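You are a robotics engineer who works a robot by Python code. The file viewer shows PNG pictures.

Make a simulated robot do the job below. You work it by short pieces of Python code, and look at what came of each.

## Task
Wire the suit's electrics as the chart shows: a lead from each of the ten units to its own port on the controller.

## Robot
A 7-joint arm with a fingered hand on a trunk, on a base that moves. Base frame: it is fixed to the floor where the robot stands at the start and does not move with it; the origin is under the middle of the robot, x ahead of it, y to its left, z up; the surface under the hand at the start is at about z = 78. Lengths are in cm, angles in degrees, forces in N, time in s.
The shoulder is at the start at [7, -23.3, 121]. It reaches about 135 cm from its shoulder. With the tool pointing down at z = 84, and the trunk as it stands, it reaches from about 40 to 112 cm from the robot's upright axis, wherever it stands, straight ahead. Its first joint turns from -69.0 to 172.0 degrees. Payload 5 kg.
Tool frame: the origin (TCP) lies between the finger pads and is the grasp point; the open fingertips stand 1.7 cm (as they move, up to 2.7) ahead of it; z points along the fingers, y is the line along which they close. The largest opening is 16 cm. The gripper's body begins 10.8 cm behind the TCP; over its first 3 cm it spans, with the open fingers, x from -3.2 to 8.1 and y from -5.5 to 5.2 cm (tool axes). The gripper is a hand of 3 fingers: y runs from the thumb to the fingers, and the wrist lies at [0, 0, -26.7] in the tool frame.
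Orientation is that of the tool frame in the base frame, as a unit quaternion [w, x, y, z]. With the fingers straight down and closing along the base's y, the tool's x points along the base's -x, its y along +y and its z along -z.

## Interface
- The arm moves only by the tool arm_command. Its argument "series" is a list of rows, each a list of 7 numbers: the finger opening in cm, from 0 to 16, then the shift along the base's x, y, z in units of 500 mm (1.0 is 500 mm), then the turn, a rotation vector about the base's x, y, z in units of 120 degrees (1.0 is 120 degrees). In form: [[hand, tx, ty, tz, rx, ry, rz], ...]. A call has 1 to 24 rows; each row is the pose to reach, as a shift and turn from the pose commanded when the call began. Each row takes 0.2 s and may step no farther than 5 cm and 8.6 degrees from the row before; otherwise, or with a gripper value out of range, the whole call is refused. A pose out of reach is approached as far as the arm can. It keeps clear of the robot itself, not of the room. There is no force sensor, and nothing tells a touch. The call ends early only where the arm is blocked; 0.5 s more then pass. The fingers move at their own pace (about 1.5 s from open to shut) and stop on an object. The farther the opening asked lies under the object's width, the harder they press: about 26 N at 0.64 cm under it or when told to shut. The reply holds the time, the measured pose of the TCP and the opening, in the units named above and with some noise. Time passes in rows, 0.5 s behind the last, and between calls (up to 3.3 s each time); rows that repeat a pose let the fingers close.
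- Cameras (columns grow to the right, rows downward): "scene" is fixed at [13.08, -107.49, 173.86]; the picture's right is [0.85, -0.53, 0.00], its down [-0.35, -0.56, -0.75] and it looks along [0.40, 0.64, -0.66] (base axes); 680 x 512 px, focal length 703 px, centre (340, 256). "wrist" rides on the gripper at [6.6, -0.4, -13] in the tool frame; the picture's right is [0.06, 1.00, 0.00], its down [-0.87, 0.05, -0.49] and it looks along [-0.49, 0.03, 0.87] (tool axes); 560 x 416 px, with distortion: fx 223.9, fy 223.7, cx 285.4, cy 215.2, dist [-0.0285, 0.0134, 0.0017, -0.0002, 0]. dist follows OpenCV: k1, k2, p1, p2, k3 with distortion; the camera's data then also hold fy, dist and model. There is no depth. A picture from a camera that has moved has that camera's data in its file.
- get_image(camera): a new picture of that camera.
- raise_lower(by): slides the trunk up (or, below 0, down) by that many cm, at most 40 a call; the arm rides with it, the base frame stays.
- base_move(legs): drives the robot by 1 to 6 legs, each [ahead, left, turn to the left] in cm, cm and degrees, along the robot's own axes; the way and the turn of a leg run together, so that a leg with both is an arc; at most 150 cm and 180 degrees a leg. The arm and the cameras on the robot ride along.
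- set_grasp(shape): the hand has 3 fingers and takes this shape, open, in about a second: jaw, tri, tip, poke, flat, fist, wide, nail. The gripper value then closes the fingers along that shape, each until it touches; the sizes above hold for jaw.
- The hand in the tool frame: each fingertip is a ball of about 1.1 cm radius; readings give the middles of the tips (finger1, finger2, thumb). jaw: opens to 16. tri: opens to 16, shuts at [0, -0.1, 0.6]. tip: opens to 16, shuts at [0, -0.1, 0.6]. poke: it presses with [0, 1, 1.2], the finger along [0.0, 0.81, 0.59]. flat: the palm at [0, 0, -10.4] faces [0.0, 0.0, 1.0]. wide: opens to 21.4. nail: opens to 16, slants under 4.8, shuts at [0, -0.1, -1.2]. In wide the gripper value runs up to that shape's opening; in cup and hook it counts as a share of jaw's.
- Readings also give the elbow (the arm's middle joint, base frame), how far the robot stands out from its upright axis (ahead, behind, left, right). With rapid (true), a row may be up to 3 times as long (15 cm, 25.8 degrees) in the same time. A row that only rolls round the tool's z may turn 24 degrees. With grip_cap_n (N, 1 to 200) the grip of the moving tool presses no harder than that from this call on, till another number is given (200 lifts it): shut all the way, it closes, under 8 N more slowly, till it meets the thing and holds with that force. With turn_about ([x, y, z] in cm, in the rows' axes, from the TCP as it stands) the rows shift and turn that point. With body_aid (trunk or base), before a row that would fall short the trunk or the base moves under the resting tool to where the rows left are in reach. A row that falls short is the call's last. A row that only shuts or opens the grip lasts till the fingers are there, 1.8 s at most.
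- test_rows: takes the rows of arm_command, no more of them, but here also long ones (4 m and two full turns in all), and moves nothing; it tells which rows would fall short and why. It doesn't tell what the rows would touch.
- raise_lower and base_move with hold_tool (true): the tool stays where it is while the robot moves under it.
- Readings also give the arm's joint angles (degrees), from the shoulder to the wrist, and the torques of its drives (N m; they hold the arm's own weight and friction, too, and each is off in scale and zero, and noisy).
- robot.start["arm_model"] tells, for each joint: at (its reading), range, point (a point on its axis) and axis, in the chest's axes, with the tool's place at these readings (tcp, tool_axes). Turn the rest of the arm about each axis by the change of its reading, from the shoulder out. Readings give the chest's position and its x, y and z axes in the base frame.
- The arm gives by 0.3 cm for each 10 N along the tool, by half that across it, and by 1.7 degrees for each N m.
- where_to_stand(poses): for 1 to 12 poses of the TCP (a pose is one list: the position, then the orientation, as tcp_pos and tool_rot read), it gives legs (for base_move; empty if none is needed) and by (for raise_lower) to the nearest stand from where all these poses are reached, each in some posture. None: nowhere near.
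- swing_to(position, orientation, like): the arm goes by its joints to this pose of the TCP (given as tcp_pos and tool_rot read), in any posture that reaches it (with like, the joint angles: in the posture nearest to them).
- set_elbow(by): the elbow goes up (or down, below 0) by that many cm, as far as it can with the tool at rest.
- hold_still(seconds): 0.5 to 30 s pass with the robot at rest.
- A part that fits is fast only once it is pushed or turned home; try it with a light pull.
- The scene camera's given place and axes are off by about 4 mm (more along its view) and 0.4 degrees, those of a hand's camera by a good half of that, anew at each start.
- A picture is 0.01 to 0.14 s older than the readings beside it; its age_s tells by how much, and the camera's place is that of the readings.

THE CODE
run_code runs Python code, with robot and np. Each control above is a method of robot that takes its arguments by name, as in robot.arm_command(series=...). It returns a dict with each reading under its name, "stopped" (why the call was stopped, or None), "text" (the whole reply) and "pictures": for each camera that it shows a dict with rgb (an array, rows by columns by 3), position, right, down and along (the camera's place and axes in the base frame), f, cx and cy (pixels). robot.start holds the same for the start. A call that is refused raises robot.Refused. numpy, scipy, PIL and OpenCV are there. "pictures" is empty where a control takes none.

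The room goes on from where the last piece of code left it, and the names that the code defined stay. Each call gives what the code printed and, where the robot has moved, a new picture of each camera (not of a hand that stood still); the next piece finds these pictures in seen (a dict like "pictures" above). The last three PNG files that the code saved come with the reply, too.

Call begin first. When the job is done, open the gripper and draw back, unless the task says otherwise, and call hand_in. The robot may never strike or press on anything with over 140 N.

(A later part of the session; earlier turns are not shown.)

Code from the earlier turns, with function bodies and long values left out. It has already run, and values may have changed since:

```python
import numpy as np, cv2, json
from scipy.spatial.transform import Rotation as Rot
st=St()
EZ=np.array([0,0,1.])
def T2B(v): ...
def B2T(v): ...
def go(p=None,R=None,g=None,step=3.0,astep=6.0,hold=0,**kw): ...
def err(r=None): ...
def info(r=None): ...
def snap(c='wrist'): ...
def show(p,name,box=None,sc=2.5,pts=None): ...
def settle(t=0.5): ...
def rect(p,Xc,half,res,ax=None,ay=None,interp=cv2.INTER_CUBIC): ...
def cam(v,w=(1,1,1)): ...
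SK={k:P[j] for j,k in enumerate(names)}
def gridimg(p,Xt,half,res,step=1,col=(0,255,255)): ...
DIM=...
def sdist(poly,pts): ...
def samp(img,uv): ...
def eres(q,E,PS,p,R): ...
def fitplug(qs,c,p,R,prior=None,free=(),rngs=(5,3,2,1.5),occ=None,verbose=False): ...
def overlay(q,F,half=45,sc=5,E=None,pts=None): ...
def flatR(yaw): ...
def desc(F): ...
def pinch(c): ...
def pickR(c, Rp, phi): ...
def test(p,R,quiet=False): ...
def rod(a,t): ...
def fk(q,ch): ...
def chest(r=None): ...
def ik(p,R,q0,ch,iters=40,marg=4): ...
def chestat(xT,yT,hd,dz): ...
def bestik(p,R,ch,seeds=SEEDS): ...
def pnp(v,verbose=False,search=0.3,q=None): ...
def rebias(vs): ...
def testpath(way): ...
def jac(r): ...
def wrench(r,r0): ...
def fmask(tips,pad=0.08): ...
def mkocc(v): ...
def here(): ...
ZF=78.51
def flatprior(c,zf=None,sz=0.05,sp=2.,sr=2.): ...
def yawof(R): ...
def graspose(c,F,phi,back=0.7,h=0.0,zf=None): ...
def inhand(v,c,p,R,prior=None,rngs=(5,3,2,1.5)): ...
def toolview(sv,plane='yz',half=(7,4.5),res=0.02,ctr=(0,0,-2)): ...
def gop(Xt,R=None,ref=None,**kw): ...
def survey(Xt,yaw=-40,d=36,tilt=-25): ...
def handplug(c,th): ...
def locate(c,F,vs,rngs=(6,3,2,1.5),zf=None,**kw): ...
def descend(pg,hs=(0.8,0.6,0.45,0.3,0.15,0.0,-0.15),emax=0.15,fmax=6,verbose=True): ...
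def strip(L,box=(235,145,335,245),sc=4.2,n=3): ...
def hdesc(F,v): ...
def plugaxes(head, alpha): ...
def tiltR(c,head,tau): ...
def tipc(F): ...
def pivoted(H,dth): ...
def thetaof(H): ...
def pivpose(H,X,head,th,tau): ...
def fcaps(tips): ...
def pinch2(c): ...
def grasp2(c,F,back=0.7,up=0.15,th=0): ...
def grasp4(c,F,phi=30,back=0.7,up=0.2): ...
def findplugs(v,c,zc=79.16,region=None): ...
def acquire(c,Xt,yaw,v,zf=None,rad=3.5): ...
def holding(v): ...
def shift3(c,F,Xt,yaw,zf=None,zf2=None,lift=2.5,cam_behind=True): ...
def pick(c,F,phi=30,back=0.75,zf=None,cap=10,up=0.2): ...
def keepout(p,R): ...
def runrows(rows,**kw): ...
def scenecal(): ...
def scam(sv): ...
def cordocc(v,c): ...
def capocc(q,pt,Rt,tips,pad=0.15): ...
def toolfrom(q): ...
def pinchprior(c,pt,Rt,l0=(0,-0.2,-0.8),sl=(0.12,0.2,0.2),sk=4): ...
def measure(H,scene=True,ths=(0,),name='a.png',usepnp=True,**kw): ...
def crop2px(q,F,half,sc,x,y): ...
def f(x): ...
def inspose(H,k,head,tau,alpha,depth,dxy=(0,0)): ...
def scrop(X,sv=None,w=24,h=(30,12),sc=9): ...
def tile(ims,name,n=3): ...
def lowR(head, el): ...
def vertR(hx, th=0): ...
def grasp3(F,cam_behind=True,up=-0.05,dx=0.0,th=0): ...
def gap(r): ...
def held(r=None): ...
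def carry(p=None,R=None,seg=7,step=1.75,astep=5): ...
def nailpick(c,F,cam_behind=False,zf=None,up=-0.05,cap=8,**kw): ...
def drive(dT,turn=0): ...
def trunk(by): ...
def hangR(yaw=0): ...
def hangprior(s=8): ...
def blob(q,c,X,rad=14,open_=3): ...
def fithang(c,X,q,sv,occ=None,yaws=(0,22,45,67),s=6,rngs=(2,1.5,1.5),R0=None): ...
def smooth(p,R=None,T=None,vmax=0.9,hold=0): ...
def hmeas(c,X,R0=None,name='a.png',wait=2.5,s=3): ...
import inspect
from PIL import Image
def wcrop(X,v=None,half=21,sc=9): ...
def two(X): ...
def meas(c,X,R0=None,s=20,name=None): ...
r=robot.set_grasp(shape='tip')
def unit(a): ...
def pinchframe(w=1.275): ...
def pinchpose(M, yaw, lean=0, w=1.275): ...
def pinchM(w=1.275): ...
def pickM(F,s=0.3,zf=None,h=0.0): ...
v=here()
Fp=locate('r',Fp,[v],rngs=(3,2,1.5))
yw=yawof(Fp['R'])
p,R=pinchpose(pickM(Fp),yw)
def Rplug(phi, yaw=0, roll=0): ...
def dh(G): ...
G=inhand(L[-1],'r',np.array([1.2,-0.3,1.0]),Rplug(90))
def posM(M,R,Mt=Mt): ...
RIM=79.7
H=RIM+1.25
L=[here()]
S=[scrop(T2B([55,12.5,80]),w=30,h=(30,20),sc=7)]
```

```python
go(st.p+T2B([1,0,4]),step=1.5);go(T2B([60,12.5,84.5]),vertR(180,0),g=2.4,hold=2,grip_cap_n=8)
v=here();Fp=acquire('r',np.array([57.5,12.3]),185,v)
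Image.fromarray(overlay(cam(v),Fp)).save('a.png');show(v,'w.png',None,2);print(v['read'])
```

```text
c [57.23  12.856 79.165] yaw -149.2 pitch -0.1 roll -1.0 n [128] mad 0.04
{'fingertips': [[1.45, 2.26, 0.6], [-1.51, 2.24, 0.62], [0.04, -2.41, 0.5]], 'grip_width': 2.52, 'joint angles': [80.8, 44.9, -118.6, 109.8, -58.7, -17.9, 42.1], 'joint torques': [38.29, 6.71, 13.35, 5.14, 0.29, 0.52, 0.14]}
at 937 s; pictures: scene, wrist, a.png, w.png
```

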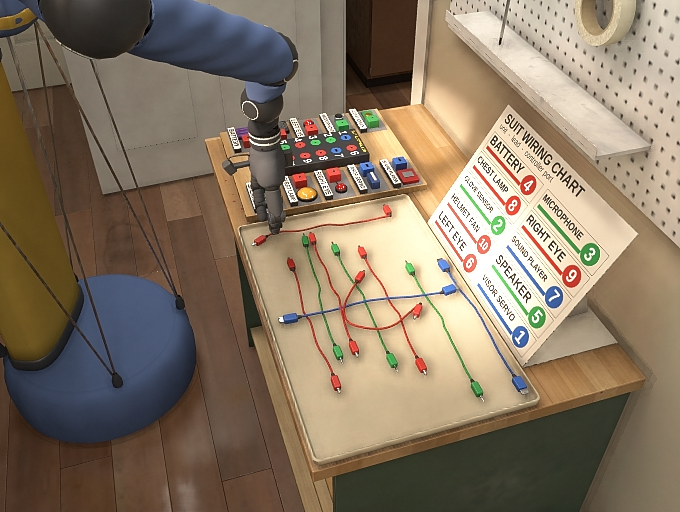

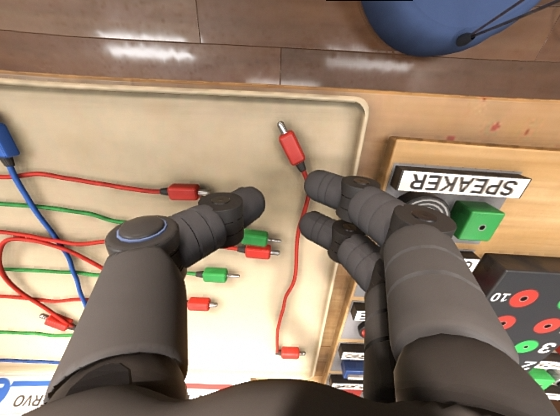

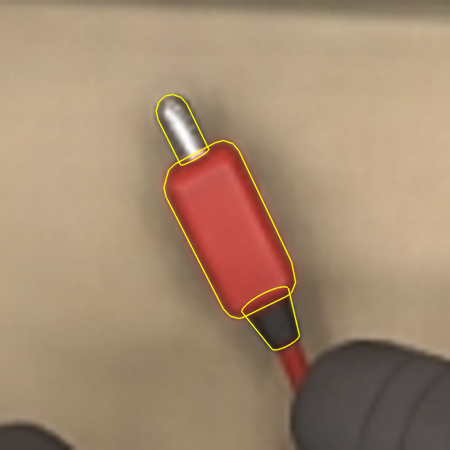

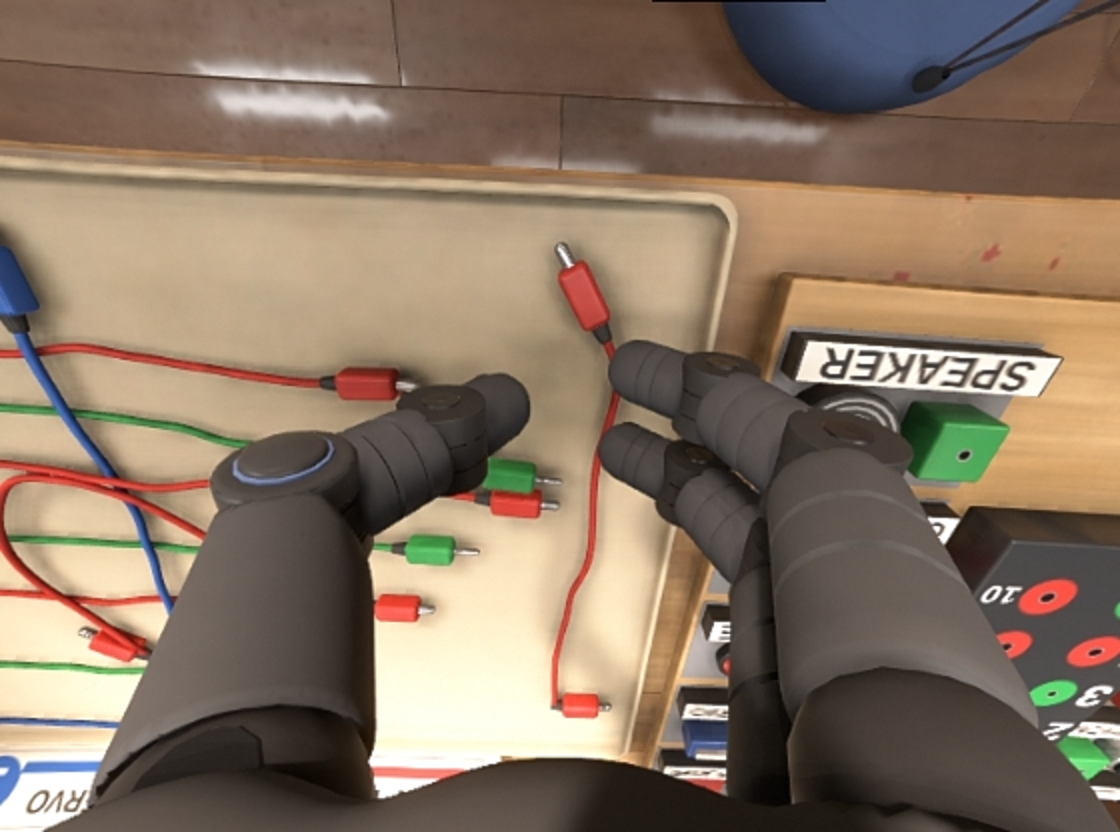

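```python
GT=np.array([0,-0.09,0.57]);RC=Rot.from_euler('x',-2.6,degrees=True).as_matrix()   # levels thumb and finger balls
print((RC@np.array([0,1.65,0.65])),(RC@np.array([0,-1.83,0.49])))
def gpose(Gw,hx,lean=0):
    R=vertR(hx,lean)@RC;return Gw-R@GT,R
def Gnow(): return st.p+st.R@GT
def tips(): return st.last['fingertips']
yw=yawof(Fp['R']);p,R=gpose(pickM(Fp,0),yw)
go(p+[0,0,2.5],R,g=1.9,hold=2);v=here();Fp=locate('r',Fp,[v],rngs=(3,2,1.5))
yw=yawof(Fp['R']);p,R=gpose(pickM(Fp,0),yw)
h=descend(p,hs=(0.3,0.15,0.05,-0.05,-0.15,-0.25),emax=0.08,fmax=4);print(h)
L=[here()]
```

```text
[0.    1.678 0.574] [ 0.    -1.806  0.573]
c [57.131 12.875 79.126] yaw -148.2 pitch 0.2 roll 0.6 n [124] mad 0.11
  h 0.3 ez -0.16 Fz 2.6 [[1.5, 1.98, 0.63], [-1.53, 1.98, 0.55], [-0.05, -2.12, 0.56]]
  h 0.15 ez -0.02 Fz 8.0 [[1.5, 1.98, 0.63], [-1.53, 1.98, 0.55], [-0.05, -2.12, 0.56]]
  h 0.05 ez 0.07 Fz 8.1 [[1.5, 1.98, 0.63], [-1.53, 1.98, 0.55], [-0.05, -2.12, 0.56]]
  h -0.05 ez 0.19 Fz 10.0 [[1.5, 1.98, 0.63], [-1.53, 1.98, 0.55], [-0.05, -2.12, 0.56]]
-0.05
at 943 s; pictures: scene, wrist
```

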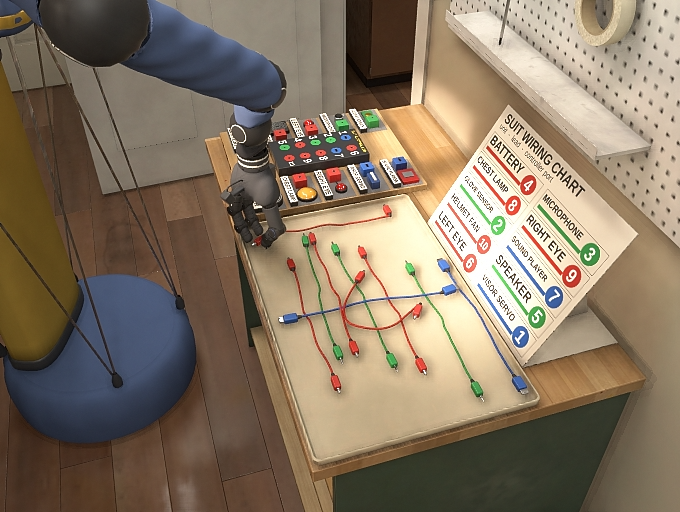

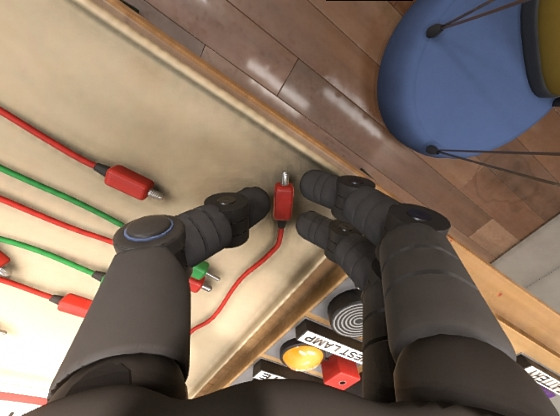

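```python
go(p+[0,0,0.12],R);go(g=0,hold=5,grip_cap_n=8);L.append(here());print(tips())
go(st.p+[0,0,1.5],step=0.5);L.append(here());print(tips())
go(st.p+T2B([2,0,3]),step=0.8);L.append(here());print(tips())
settle(3);L.append(here());print(tips())
tile([show(v,None,(225,135,345,255),4) for v in L],'a.png',3)
for v in L[1:]:
    G=inhand(v,'r',np.array([0,-0.1,1.05]),Rplug(90));print(dh(G))
```

```text
[[1.48, 1.34, 0.61], [-1.49, 1.51, 0.61], [0.04, -1.56, 0.41]]
[[1.52, 0.62, 0.63], [-1.53, 0.73, 0.51], [-0.01, -0.7, 0.39]]
[[1.45, 0.5, 0.57], [-1.53, 0.65, 0.51], [-0.01, -0.7, 0.39]]
[[1.45, 0.5, 0.57], [-1.53, 0.65, 0.51], [-0.01, -0.7, 0.39]]
c [-0.09 -0.06  1.08] ax [1.   0.02 0.08] phi 86 x [-0.03  1.    0.07] tip [ 1.93 -0.01  1.23] n [52] mad 0.06
c [ 1.78  0.   -1.88] ax [ 0.71 -0.26  0.65] phi 47 x [ 0.59  0.72 -0.35] tip [ 3.22 -0.53 -0.56] n [0] mad 9.00
c [ 0.   -0.1   1.05] ax [1. 0. 0.] phi 90 x [0. 1. 0.] tip [ 2.03 -0.1   1.05] n [0] mad 9.00
c [ 0.   -0.1   1.05] ax [1. 0. 0.] phi 90 x [0. 1. 0.] tip [ 2.03 -0.1   1.05] n [0] mad 9.00
at 953 s; pictures: scene, wrist, a.png
```

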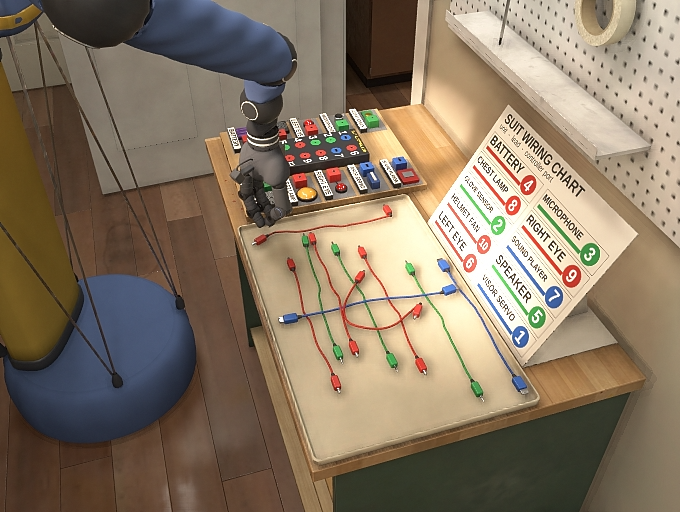

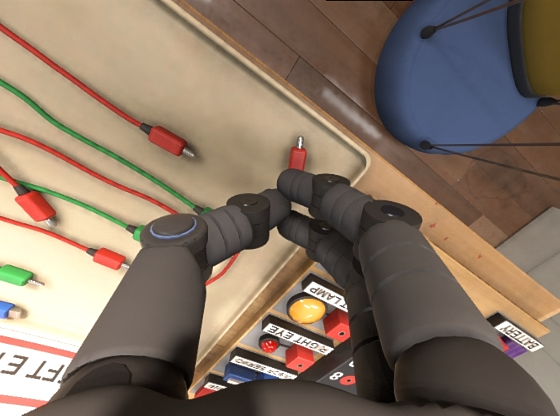

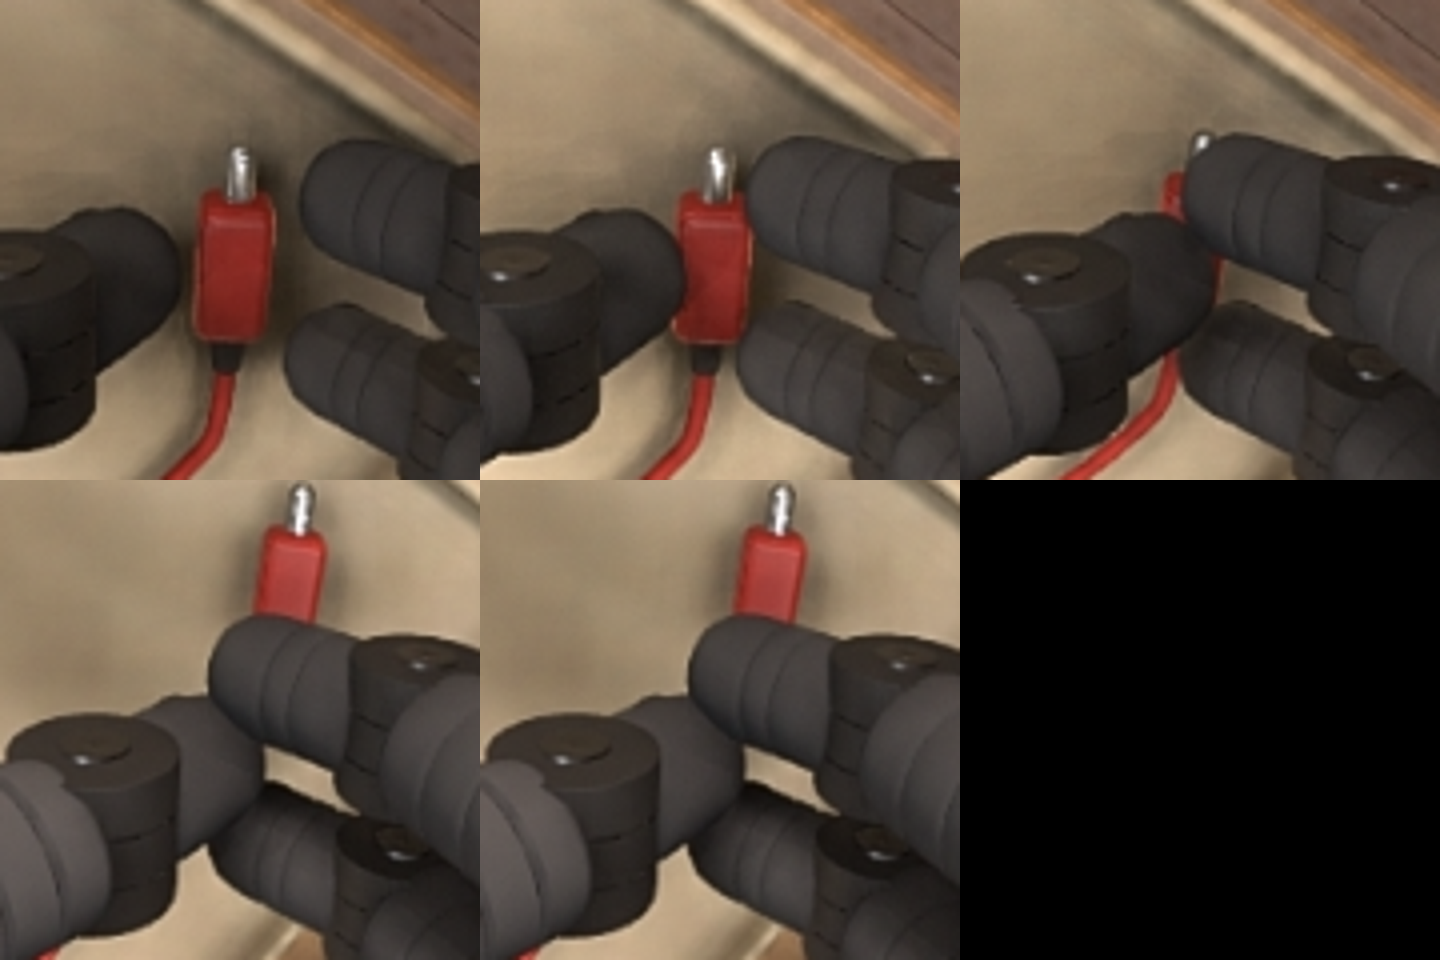

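```python
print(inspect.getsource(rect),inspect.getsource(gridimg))
go(T2B([60,14,88]),vertR(180,0),g=6)
V=[]
for X,hx in (([57,26,87],180),([66,26,87],180),([62,22,87],270),([76,26,87],180),([88,26,87],180)):
    go(T2B(X),vertR(hx,0));v=here();V.append(v)
Q=[pnp(v,True)[0] for v in V]
tile([show(v,None,(0,0,560,330),1.3) for v in V[:4]],'a.png',2)
```

```text
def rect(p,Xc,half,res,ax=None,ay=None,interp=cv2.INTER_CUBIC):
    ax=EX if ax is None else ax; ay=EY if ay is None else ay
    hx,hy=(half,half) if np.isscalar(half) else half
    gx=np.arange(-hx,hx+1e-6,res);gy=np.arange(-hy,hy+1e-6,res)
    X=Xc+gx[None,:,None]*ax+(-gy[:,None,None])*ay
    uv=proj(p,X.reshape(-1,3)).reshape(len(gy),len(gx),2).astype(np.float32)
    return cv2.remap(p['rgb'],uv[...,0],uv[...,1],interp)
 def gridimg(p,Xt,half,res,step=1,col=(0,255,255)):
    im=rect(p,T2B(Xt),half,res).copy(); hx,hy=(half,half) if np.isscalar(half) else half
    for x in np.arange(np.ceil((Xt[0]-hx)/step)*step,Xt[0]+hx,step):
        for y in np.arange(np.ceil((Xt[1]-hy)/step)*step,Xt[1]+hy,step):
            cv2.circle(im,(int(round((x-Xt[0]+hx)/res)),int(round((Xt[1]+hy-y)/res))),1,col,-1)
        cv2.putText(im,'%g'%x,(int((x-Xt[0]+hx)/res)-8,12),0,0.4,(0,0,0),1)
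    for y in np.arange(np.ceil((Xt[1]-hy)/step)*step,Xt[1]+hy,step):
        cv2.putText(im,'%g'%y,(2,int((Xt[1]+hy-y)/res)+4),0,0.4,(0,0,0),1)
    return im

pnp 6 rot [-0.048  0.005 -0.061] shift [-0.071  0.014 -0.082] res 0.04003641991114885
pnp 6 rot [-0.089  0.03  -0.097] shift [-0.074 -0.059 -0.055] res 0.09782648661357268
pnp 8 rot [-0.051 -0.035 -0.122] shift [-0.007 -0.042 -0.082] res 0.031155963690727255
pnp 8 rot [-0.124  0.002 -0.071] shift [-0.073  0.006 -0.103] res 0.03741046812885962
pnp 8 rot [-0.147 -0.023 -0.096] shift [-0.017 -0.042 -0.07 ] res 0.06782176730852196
at 968 s; pictures: scene, wrist, a.png
```

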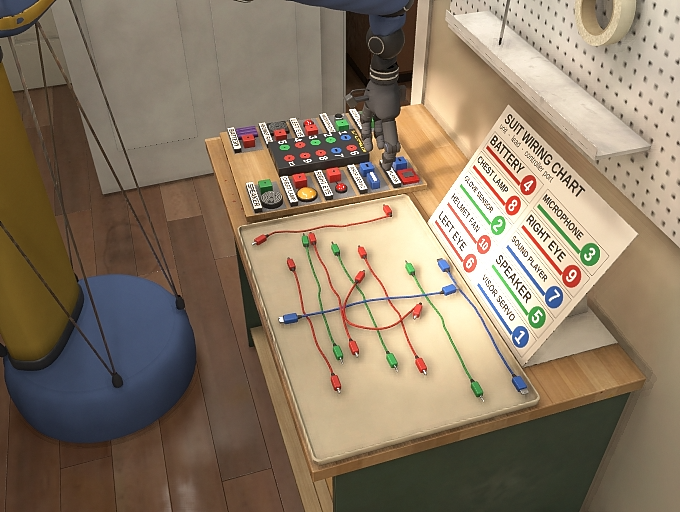

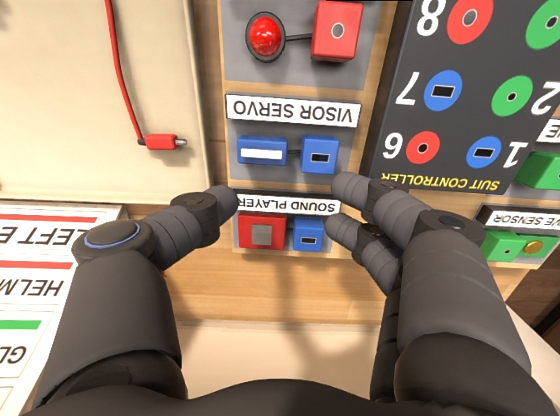

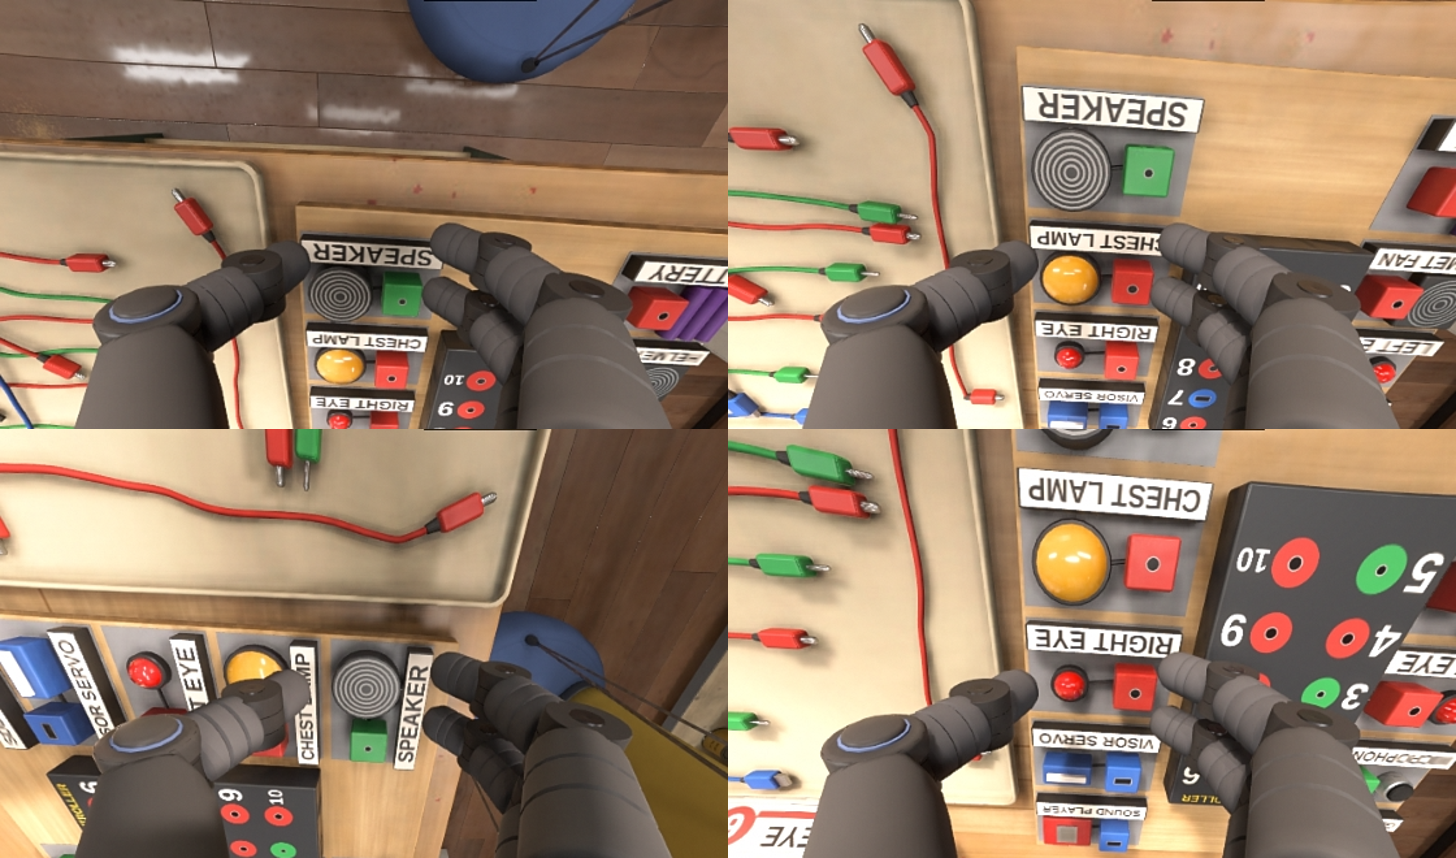

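```python
def ncc(a,b):
    a=a.astype(float).mean(-1);b=b.astype(float).mean(-1);a-=a.mean();b-=b.mean();return (a*b).sum()/np.sqrt((a*a).sum()*(b*b).sum())
for (x,y),(i,j),half in (((58.3,25),(1,2),(0.8,2)),((58.3,26),(0,1),(0.8,2)),((74.3,25),(1,3),(0.8,2)),((82.3,25),(3,4),(0.8,2))):
    zs=np.arange(80.4,82.8,0.05);sc=[ncc(rect(Q[i],T2B([x,y,z]),half,0.04),rect(Q[j],T2B([x,y,z]),half,0.04)) for z in zs]
    print(x,y,zs[np.argmax(sc)],max(sc))
zb=zs[np.argmax(sc)]
Image.fromarray(np.hstack([gridimg(Q[1],[61,26.5,zb],(6.5,7.5),0.02),gridimg(Q[4],[84,26.5,zb],(7.5,7.5),0.02)])).save('a.png')
tile([rect(Q[i],SK[k],1.6,0.01) for i,k in ((1,'speaker'),(3,'chest'),(3,'10'),(3,'5'),(4,'reye'),(4,'visor'),(4,'7'),(4,'2'))],'b.png',4)
```

```text
58.3 25 81.09999999999997 0.8871247711015773
58.3 26 81.09999999999997 0.8969925829577136
74.3 25 81.09999999999997 0.9519951412909217
82.3 25 81.04999999999997 0.8294878251656423
at 968 s; pictures: a.png, b.png
```

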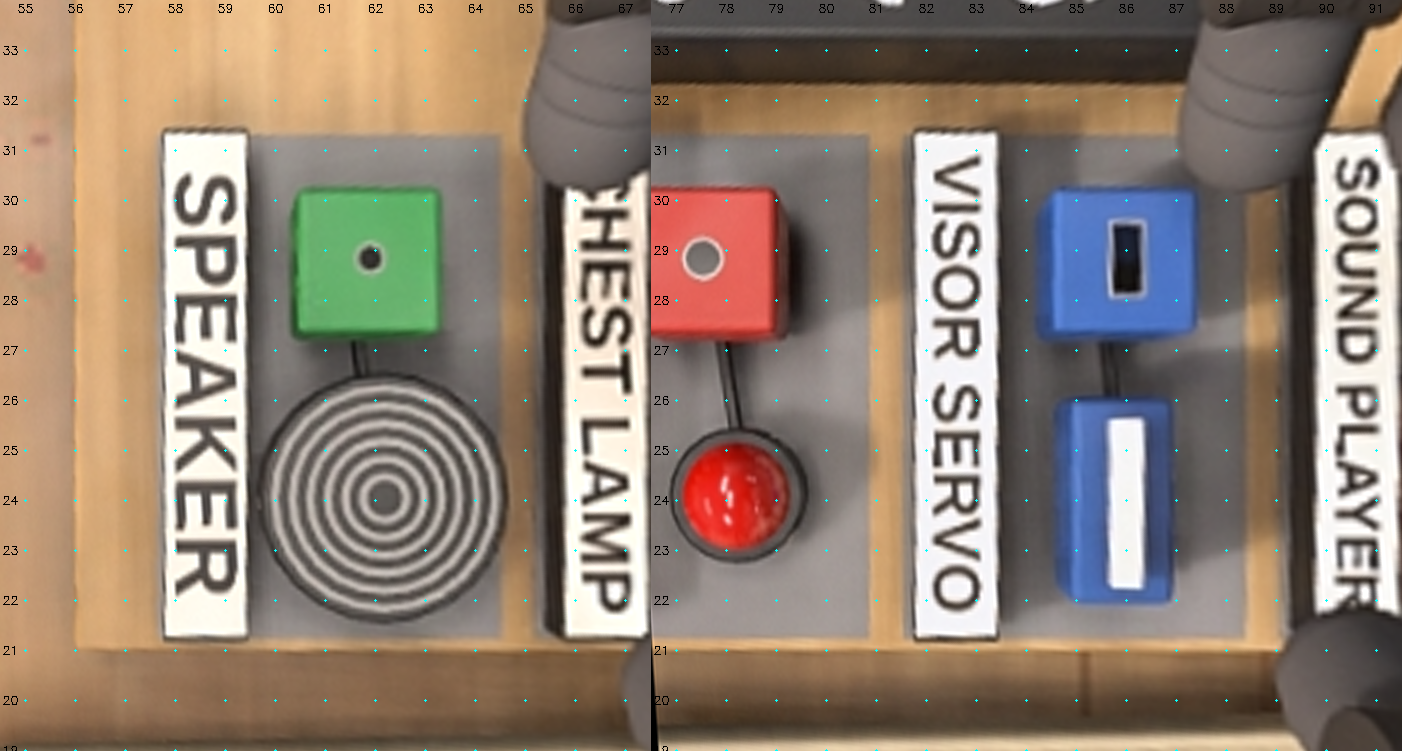

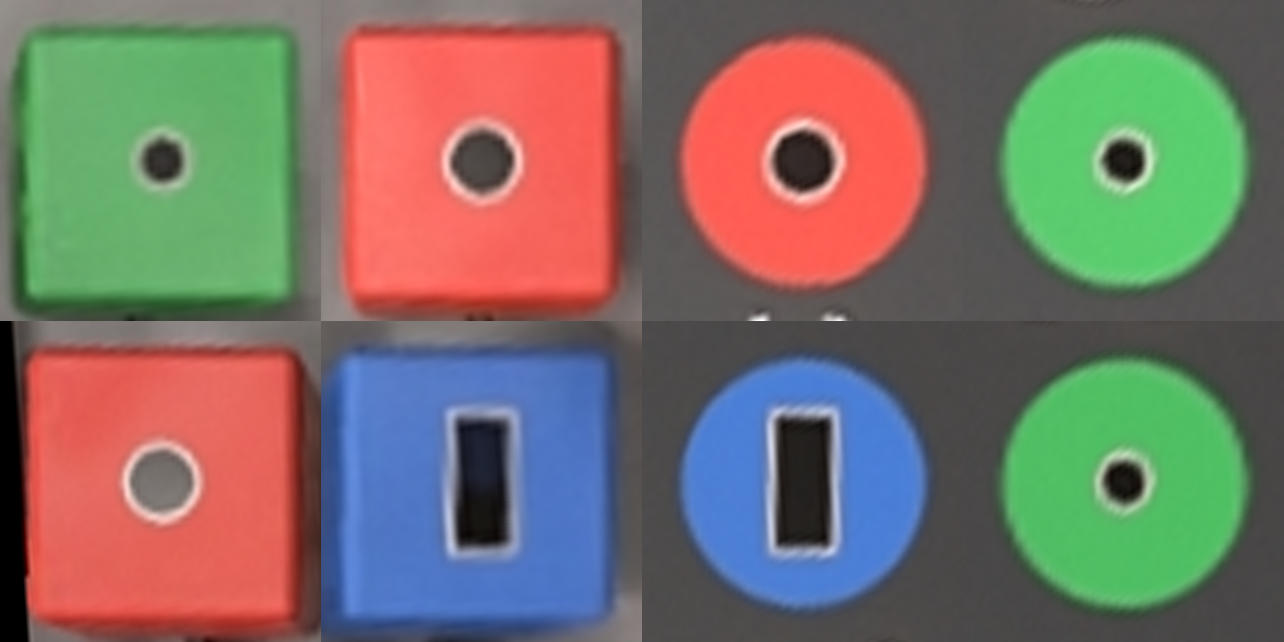

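```python
go(T2B([70,12,87]),vertR(225,0));go(T2B([61.5,5,84]),vertR(270,0),g=2.0)
v=here();Fp=acquire('r',np.array([61.5,3.6]),90,v)
yw=yawof(Fp['R']);p,R=gpose(pickM(Fp,0),yw+180)
go(p+[0,0,2.5],R,g=1.8,hold=2);v=here();Fp=locate('r',Fp,[v],rngs=(3,2,1.5))
yw=yawof(Fp['R']);p,R=gpose(pickM(Fp,0),yw+180)
r0=go(p+[0,0,0.9],R,step=0.6)
for h in (0.5,0.3,0.15,0.0,-0.15,-0.3):
    r=go(p+[0,0,h]);print(h,'meas h %.2f'%(h+err()[0][2]),'Fz %.1f'%wrench(r,r0)[2],err()[1].round(2),tips())
L=[here()]
go(g=0,hold=5,grip_cap_n=12);L.append(here());print('meas h %.2f'%(h+err()[0][2]),'Fz %.1f'%wrench(st.last,r0)[2],tips())
tile([show(v,None,(225,135,345,255),4) for v in L],'a.png',2)
```

```text
c [61.587  3.617 79.134] yaw 91.9 pitch 0.2 roll -0.4 n [117] mad 0.03
c [61.555  3.659 79.147] yaw 92.2 pitch 0.0 roll 0.5 n [109] mad 0.05
0.5 meas h 0.42 Fz 1.3 [ 0.06 -0.41  0.14] [[1.53, 1.91, 0.6], [-1.4, 2.02, 0.62], [-0.04, -2.04, 0.53]]
0.3 meas h 0.17 Fz 2.8 [-0.12 -0.55  0.15] [[1.53, 1.91, 0.6], [-1.4, 2.02, 0.62], [-0.04, -2.04, 0.53]]
0.15 meas h 0.12 Fz 5.6 [-0.05 -0.64  0.14] [[1.53, 1.91, 0.6], [-1.4, 2.02, 0.62], [-0.04, -2.04, 0.53]]
0.0 meas h 0.12 Fz 4.5 [ 0.02 -0.73  0.14] [[1.53, 1.91, 0.6], [-1.4, 2.02, 0.62], [-0.04, -1.98, 0.45]]
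-0.15 meas h 0.11 Fz 8.7 [-0.16 -0.87  0.14] [[1.53, 1.91, 0.6], [-1.4, 2.02, 0.62], [-0.04, -1.98, 0.45]]
-0.3 meas h 0.09 Fz 10.9 [-0.18 -1.03  0.05] [[1.53, 1.91, 0.6], [-1.4, 2.02, 0.62], [-0.04, -1.97, 0.56]]
meas h 0.08 Fz 10.8 [[1.48, 1.5, 0.63], [-1.52, 1.37, 0.64], [0.01, -1.59, 0.4]]
at 981 s; pictures: scene, wrist, a.png
```

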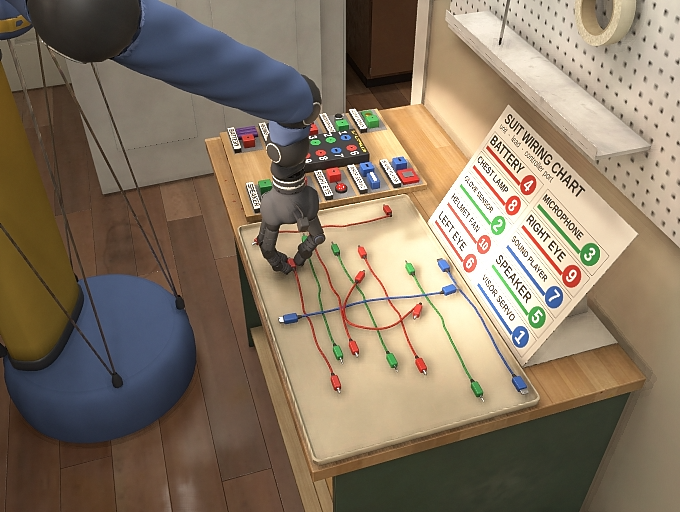

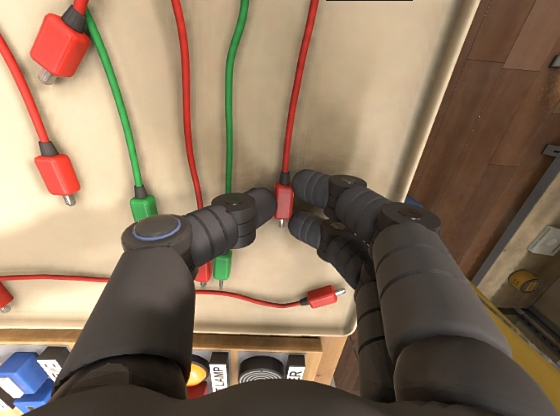

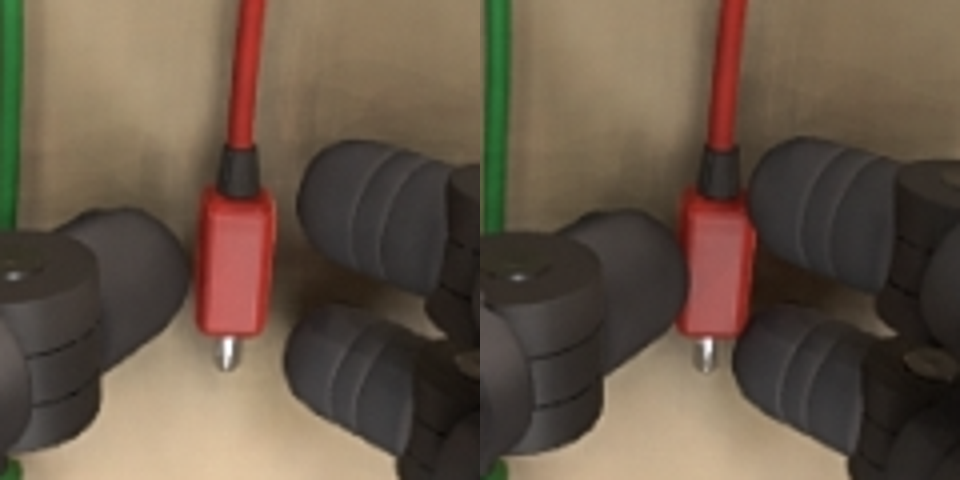

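```python
go(st.p+[0,0,1.2],step=0.4,grip_cap_n=3);print(tips());L=[here()];print(tips())
for k in range(2):
    settle(1.5);L.append(here());print(tips())
tile([show(v,None,(225,135,345,255),4) for v in L],'a.png',3)
```

```text
[[1.45, 1.51, 0.59], [-1.59, 1.6, 0.68], [-0.02, -1.7, 0.47]]
[[1.51, 1.48, 0.54], [-1.59, 1.6, 0.68], [-0.02, -1.7, 0.47]]
[[1.51, 1.48, 0.54], [-1.59, 1.6, 0.68], [-0.02, -1.7, 0.47]]
[[1.51, 1.48, 0.54], [-1.59, 1.6, 0.68], [-0.02, -1.7, 0.47]]
at 986 s; pictures: scene, wrist, a.png
```

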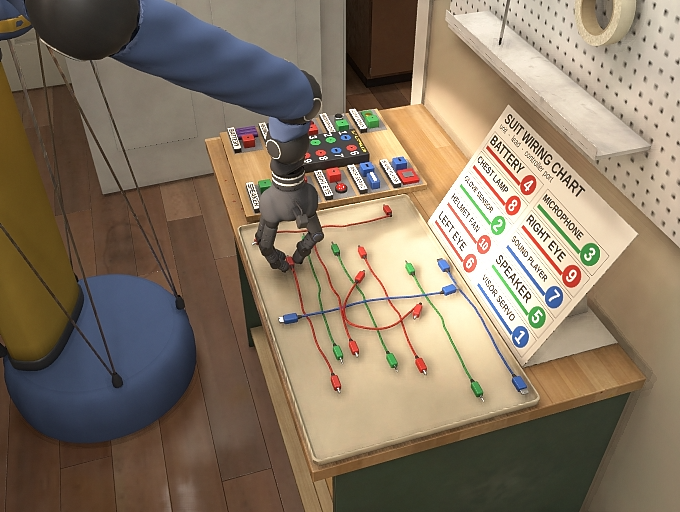

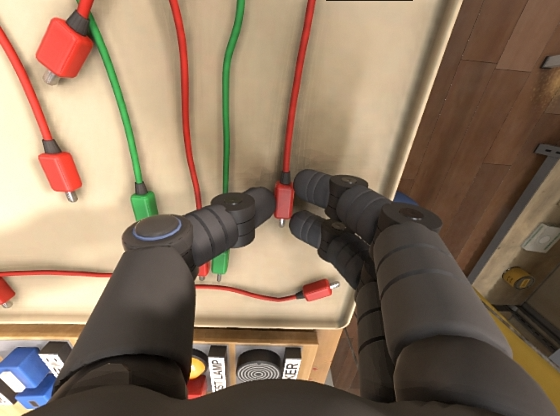

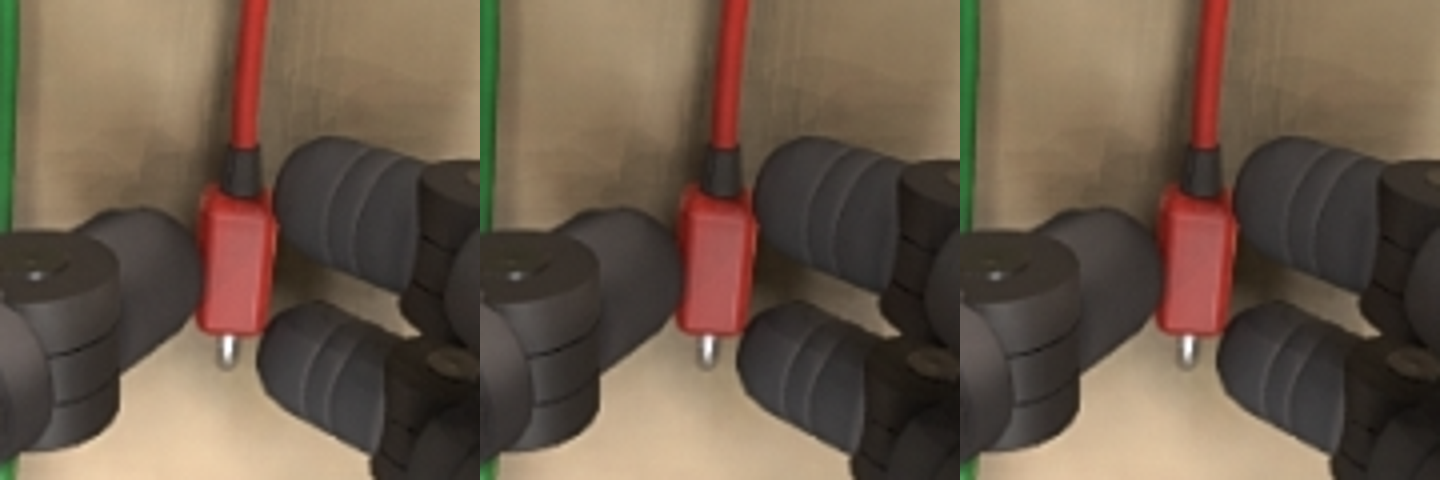

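```python
go(st.p+[0,0,-0.75],step=0.4);go(g=2.0,hold=2,grip_cap_n=8);go(st.p+[0,0,5],step=1.5,g=3)
V=[]
for X,hx in (([61,12,85],270),([73,12,85],270),([86,12,85],270),([86,22,87],270),([73,22,87],270),([61,22,87],270)):
    go(T2B(X),vertR(hx,0),g=7);V.append(here())
Q=[pnp(v,True)[0] for v in V]
Image.fromarray(np.vstack([np.hstack([gridimg(Q[i],[x,18.5,79.7],(7.2,3.5),0.03) for i,x in zip(ii,(60,73,86))]) for ii in ((0,1,2),(5,4,3))])).save('a.png')
```

```text
pnp 3 rot [-0.044  0.05  -0.067] shift [-0.046 -0.031 -0.015] res 0.022737393515432323
pnp 7 rot [-0.203  0.034 -0.131] shift [-0.035  0.003 -0.049] res 0.02988056397972067
pnp 6 rot [-0.081  0.036 -0.121] shift [-0.125 -0.059 -0.069] res 0.032340361179547486
pnp 12 rot [-0.124 -0.08  -0.06 ] shift [-0.025 -0.014 -0.068] res 0.1835506583290633
pnp 13 rot [-0.186 -0.01  -0.072] shift [ 0.017  0.029 -0.101] res 0.03758678050653085
pnp 7 rot [-0.186 -0.026 -0.095] shift [-0.091 -0.127 -0.085] res 0.033819331584879826
at 1000 s; pictures: scene, wrist, a.png
```

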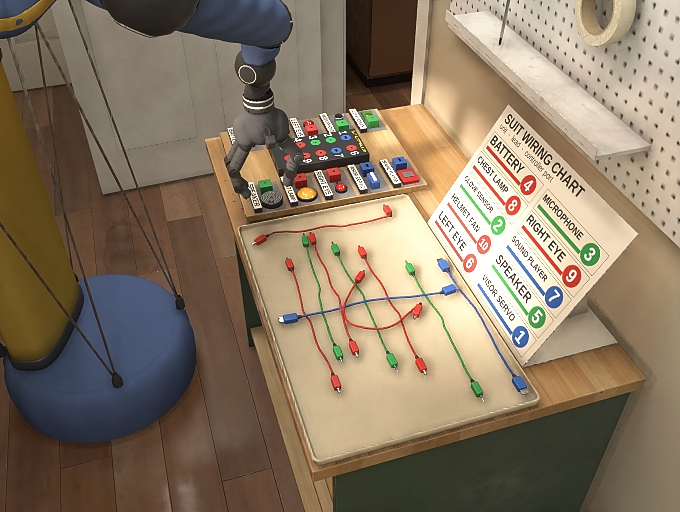

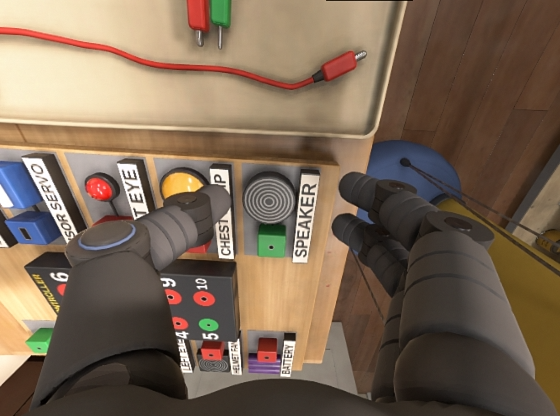

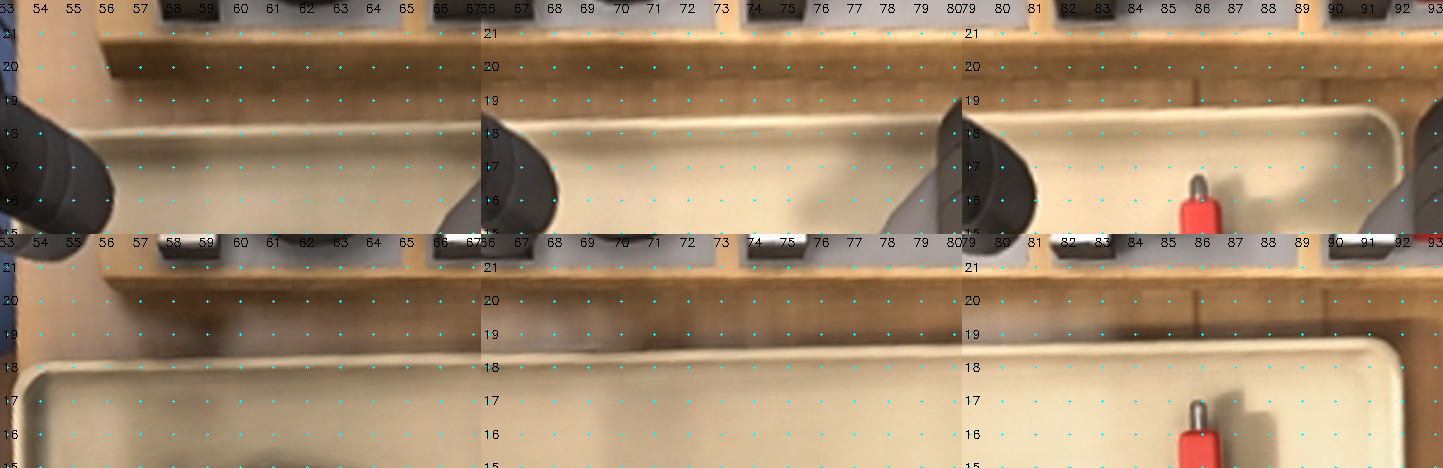

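```python
def tippick(c,F,cam_behind,s=0.3,zf=None,g=None,press=0.3,cap=12,**kw):
    w=DIM[c]['w'];g=g or w+0.55;fl=180 if cam_behind else 0
    p,R=gpose(pickM(F,s,zf),yawof(F['R'])+fl);go(p+[0,0,2.5],R,g=g,hold=2,grip_cap_n=cap);v=here();F=locate(c,F,[v],rngs=(3,2,1.5),zf=zf,**kw)
    p,R=gpose(pickM(F,s,zf),yawof(F['R'])+fl);r0=go(p+[0,0,0.7],R,step=0.7);go(p+[0,0,-press],step=0.35);L=[here()]
    go(g=0,hold=4,grip_cap_n=cap);L.append(here());print('meas h %.2f'%(err()[0][2]-press),'Fz %.1f'%wrench(st.last,r0)[2],tips())
    go(st.p+[0,0,1.2],step=0.4,grip_cap_n=3);L.append(here());print(tips())
    return L
def hcrop(v,sc=4): return show(v,None,(225,135,345,255),sc)
go(T2B([86,16,85.5]),vertR(270,0),g=2.5);v=here();Fp=acquire('r',np.array([85.9,14.8]),90,v)
q=pnp(v)[0];Image.fromarray(gridimg(q,[90,13,79.7],(4,6.5),0.02)).save('b.png')
L=tippick('r',Fp,True,s=0.3)
tile([hcrop(v) for v in L],'a.png',3)
G=inhand(L[-1],'r',np.array([-0.3,-0.1,1.1]),Rplug(-90));print(dh(G))
```

```text
c [85.925 14.796 79.116] yaw 92.6 pitch 0.0 roll -0.4 n [107] mad 0.12
c [85.973 14.845 79.125] yaw 93.2 pitch -0.6 roll 0.5 n [111] mad 0.11
meas h 0.07 Fz 11.6 [[1.47, 1.9, 0.57], [-1.46, 1.74, 0.61], [0.05, -1.32, 0.47]]
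[[1.51, 1.81, 0.61], [-1.48, 1.55, 0.57], [0.0, -1.46, 0.39]]
c [-0.2   0.09  0.94] ax [-0.96 -0.04 -0.28] phi -106 x [-0.09  0.98  0.17] tip [-2.14  0.01  0.39] n [68] mad 0.06
at 1011 s; pictures: scene, wrist, b.png, a.png
```

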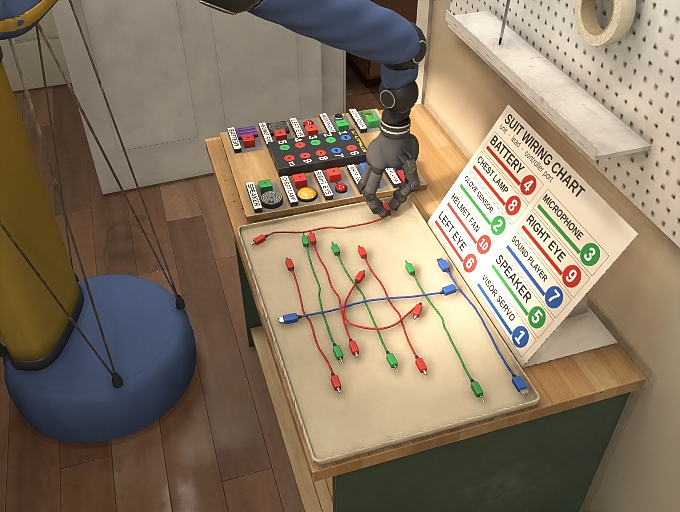

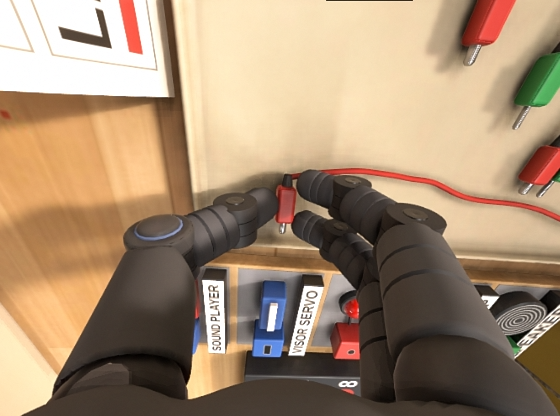

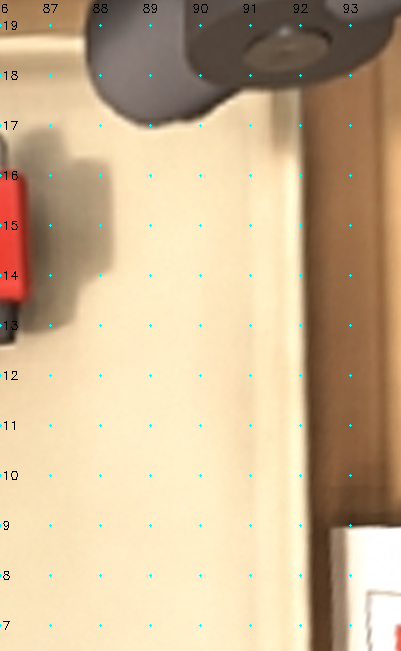

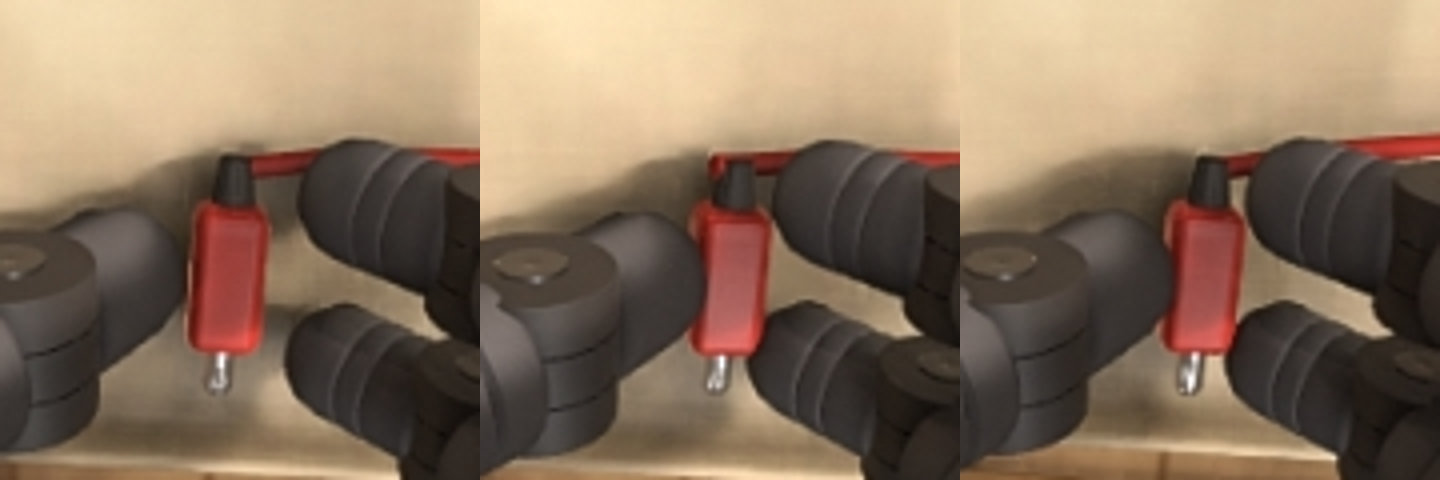

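```python
def farx(y): return 91.9-0.019*(y-15)
go(st.p+[0,0,1.3],step=0.5)
p,R=gpose(T2B([farx(14.5),14.5,81.9]),271.1);go(p,R,step=1.2);L=[here()];print(tips())
G=inhand(L[-1],'r',G['p'],Rplug(-90),prior=lambda p,R:np.array([(p[2]-1.1)/0.05,R[2,2]/0.03]));print(dh(G))
q=pnp(L[-1],True)[0];pt,Rt=toolfrom(q);cw=B2T(pt+Rt@G['p']);print('plug',cw,'rim',farx(cw[1]))
go(st.p+T2B([farx(cw[1])-cw[0],0,0]));r0=st.last;z0=Gnow()[2]
for z in (81.1,80.85,80.6,80.35):
    go(st.p+[0,0,z-Gnow()[2]],step=0.3);L.append(here());print(z,'ez %.2f Fz %.1f'%(err()[0][2],wrench(st.last,r0)[2]),tips())
tile([hcrop(v) for v in L],'a.png',3)
```

```text
[[1.51, 1.81, 0.61], [-1.48, 1.55, 0.57], [0.0, -1.46, 0.39]]
c [-0.29  0.13  1.1 ] ax [-1.   -0.05 -0.  ] phi -90 x [-0.05  0.99  0.15] tip [-2.32  0.03  1.09] n [74] mad 0.06
pnp 2 rot [ 0.037  0.017 -0.106] shift [-0.067 -0.017 -0.027] res 0.017682677350272513
plug [91.543 14.723 81.235] rim 91.9052549000296
Traceback (most recent call last):
  File "code106", line 7, in <module>
    go(st.p+T2B([farx(cw[1])-cw[0],0,0]));r0=st.last;z0=Gnow()[2]
    ~~^^^^^^^^^^^^^^^^^^^^^^^^^^^^^^^^^^^
  File "code3", line 46, in go
    return runrows(rows,**kw)
  File "code55", line 16, in runrows
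    if k: raise RuntimeError('keepout %s at %s'%(k,B2T(p)))
          ^^^^^^^^^^^^^^^^^^^^^^^^^^^^^^^^^^^^^^^^^^^^^^^^^
RuntimeError: keepout shelf at [92.208 14.499 82.473]
at 1014 s; pictures: scene, wrist
```

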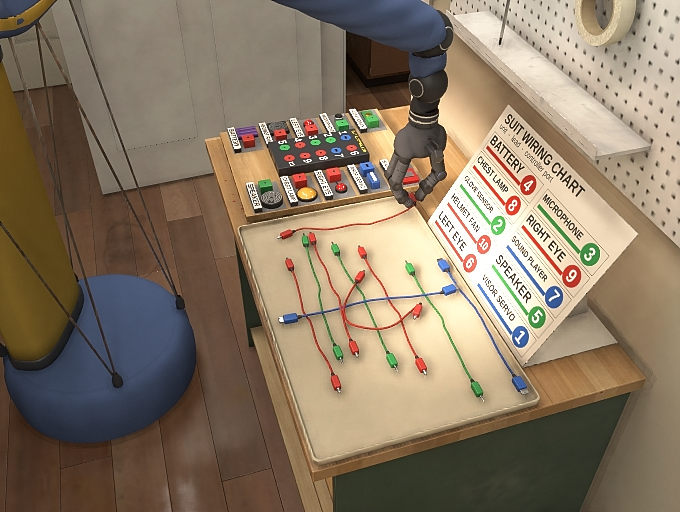

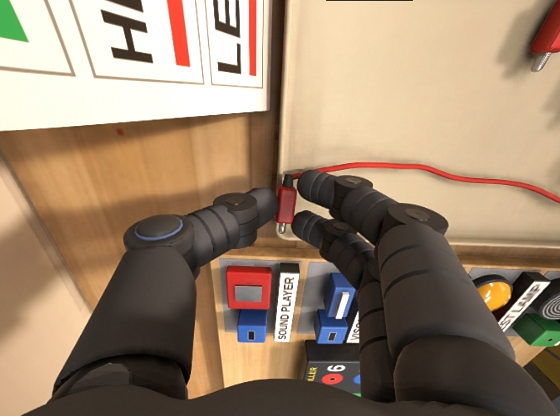

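```python
info()
print(B2T(st.p-26.7*st.R[:,2]),B2T(st.R[:,2]))
sv=snap('scene');show(sv,'a.png',(370,0,560,240),5)
```

```text
t 1013.6 T [91.76  14.538 82.25 ] err [-0.072  0.061 -0.223] [ 0.12  -0.329  0.057] w 1.17 J [80.3, 15.8, -117.6, 59.7, -60.9, 7.3, -62.9] elb [56.12, -11.61, 140.16]
[ 93.056  14.522 109.146] [-0.045 -0.001 -0.999]
at 1014 s; pictures: a.png
```

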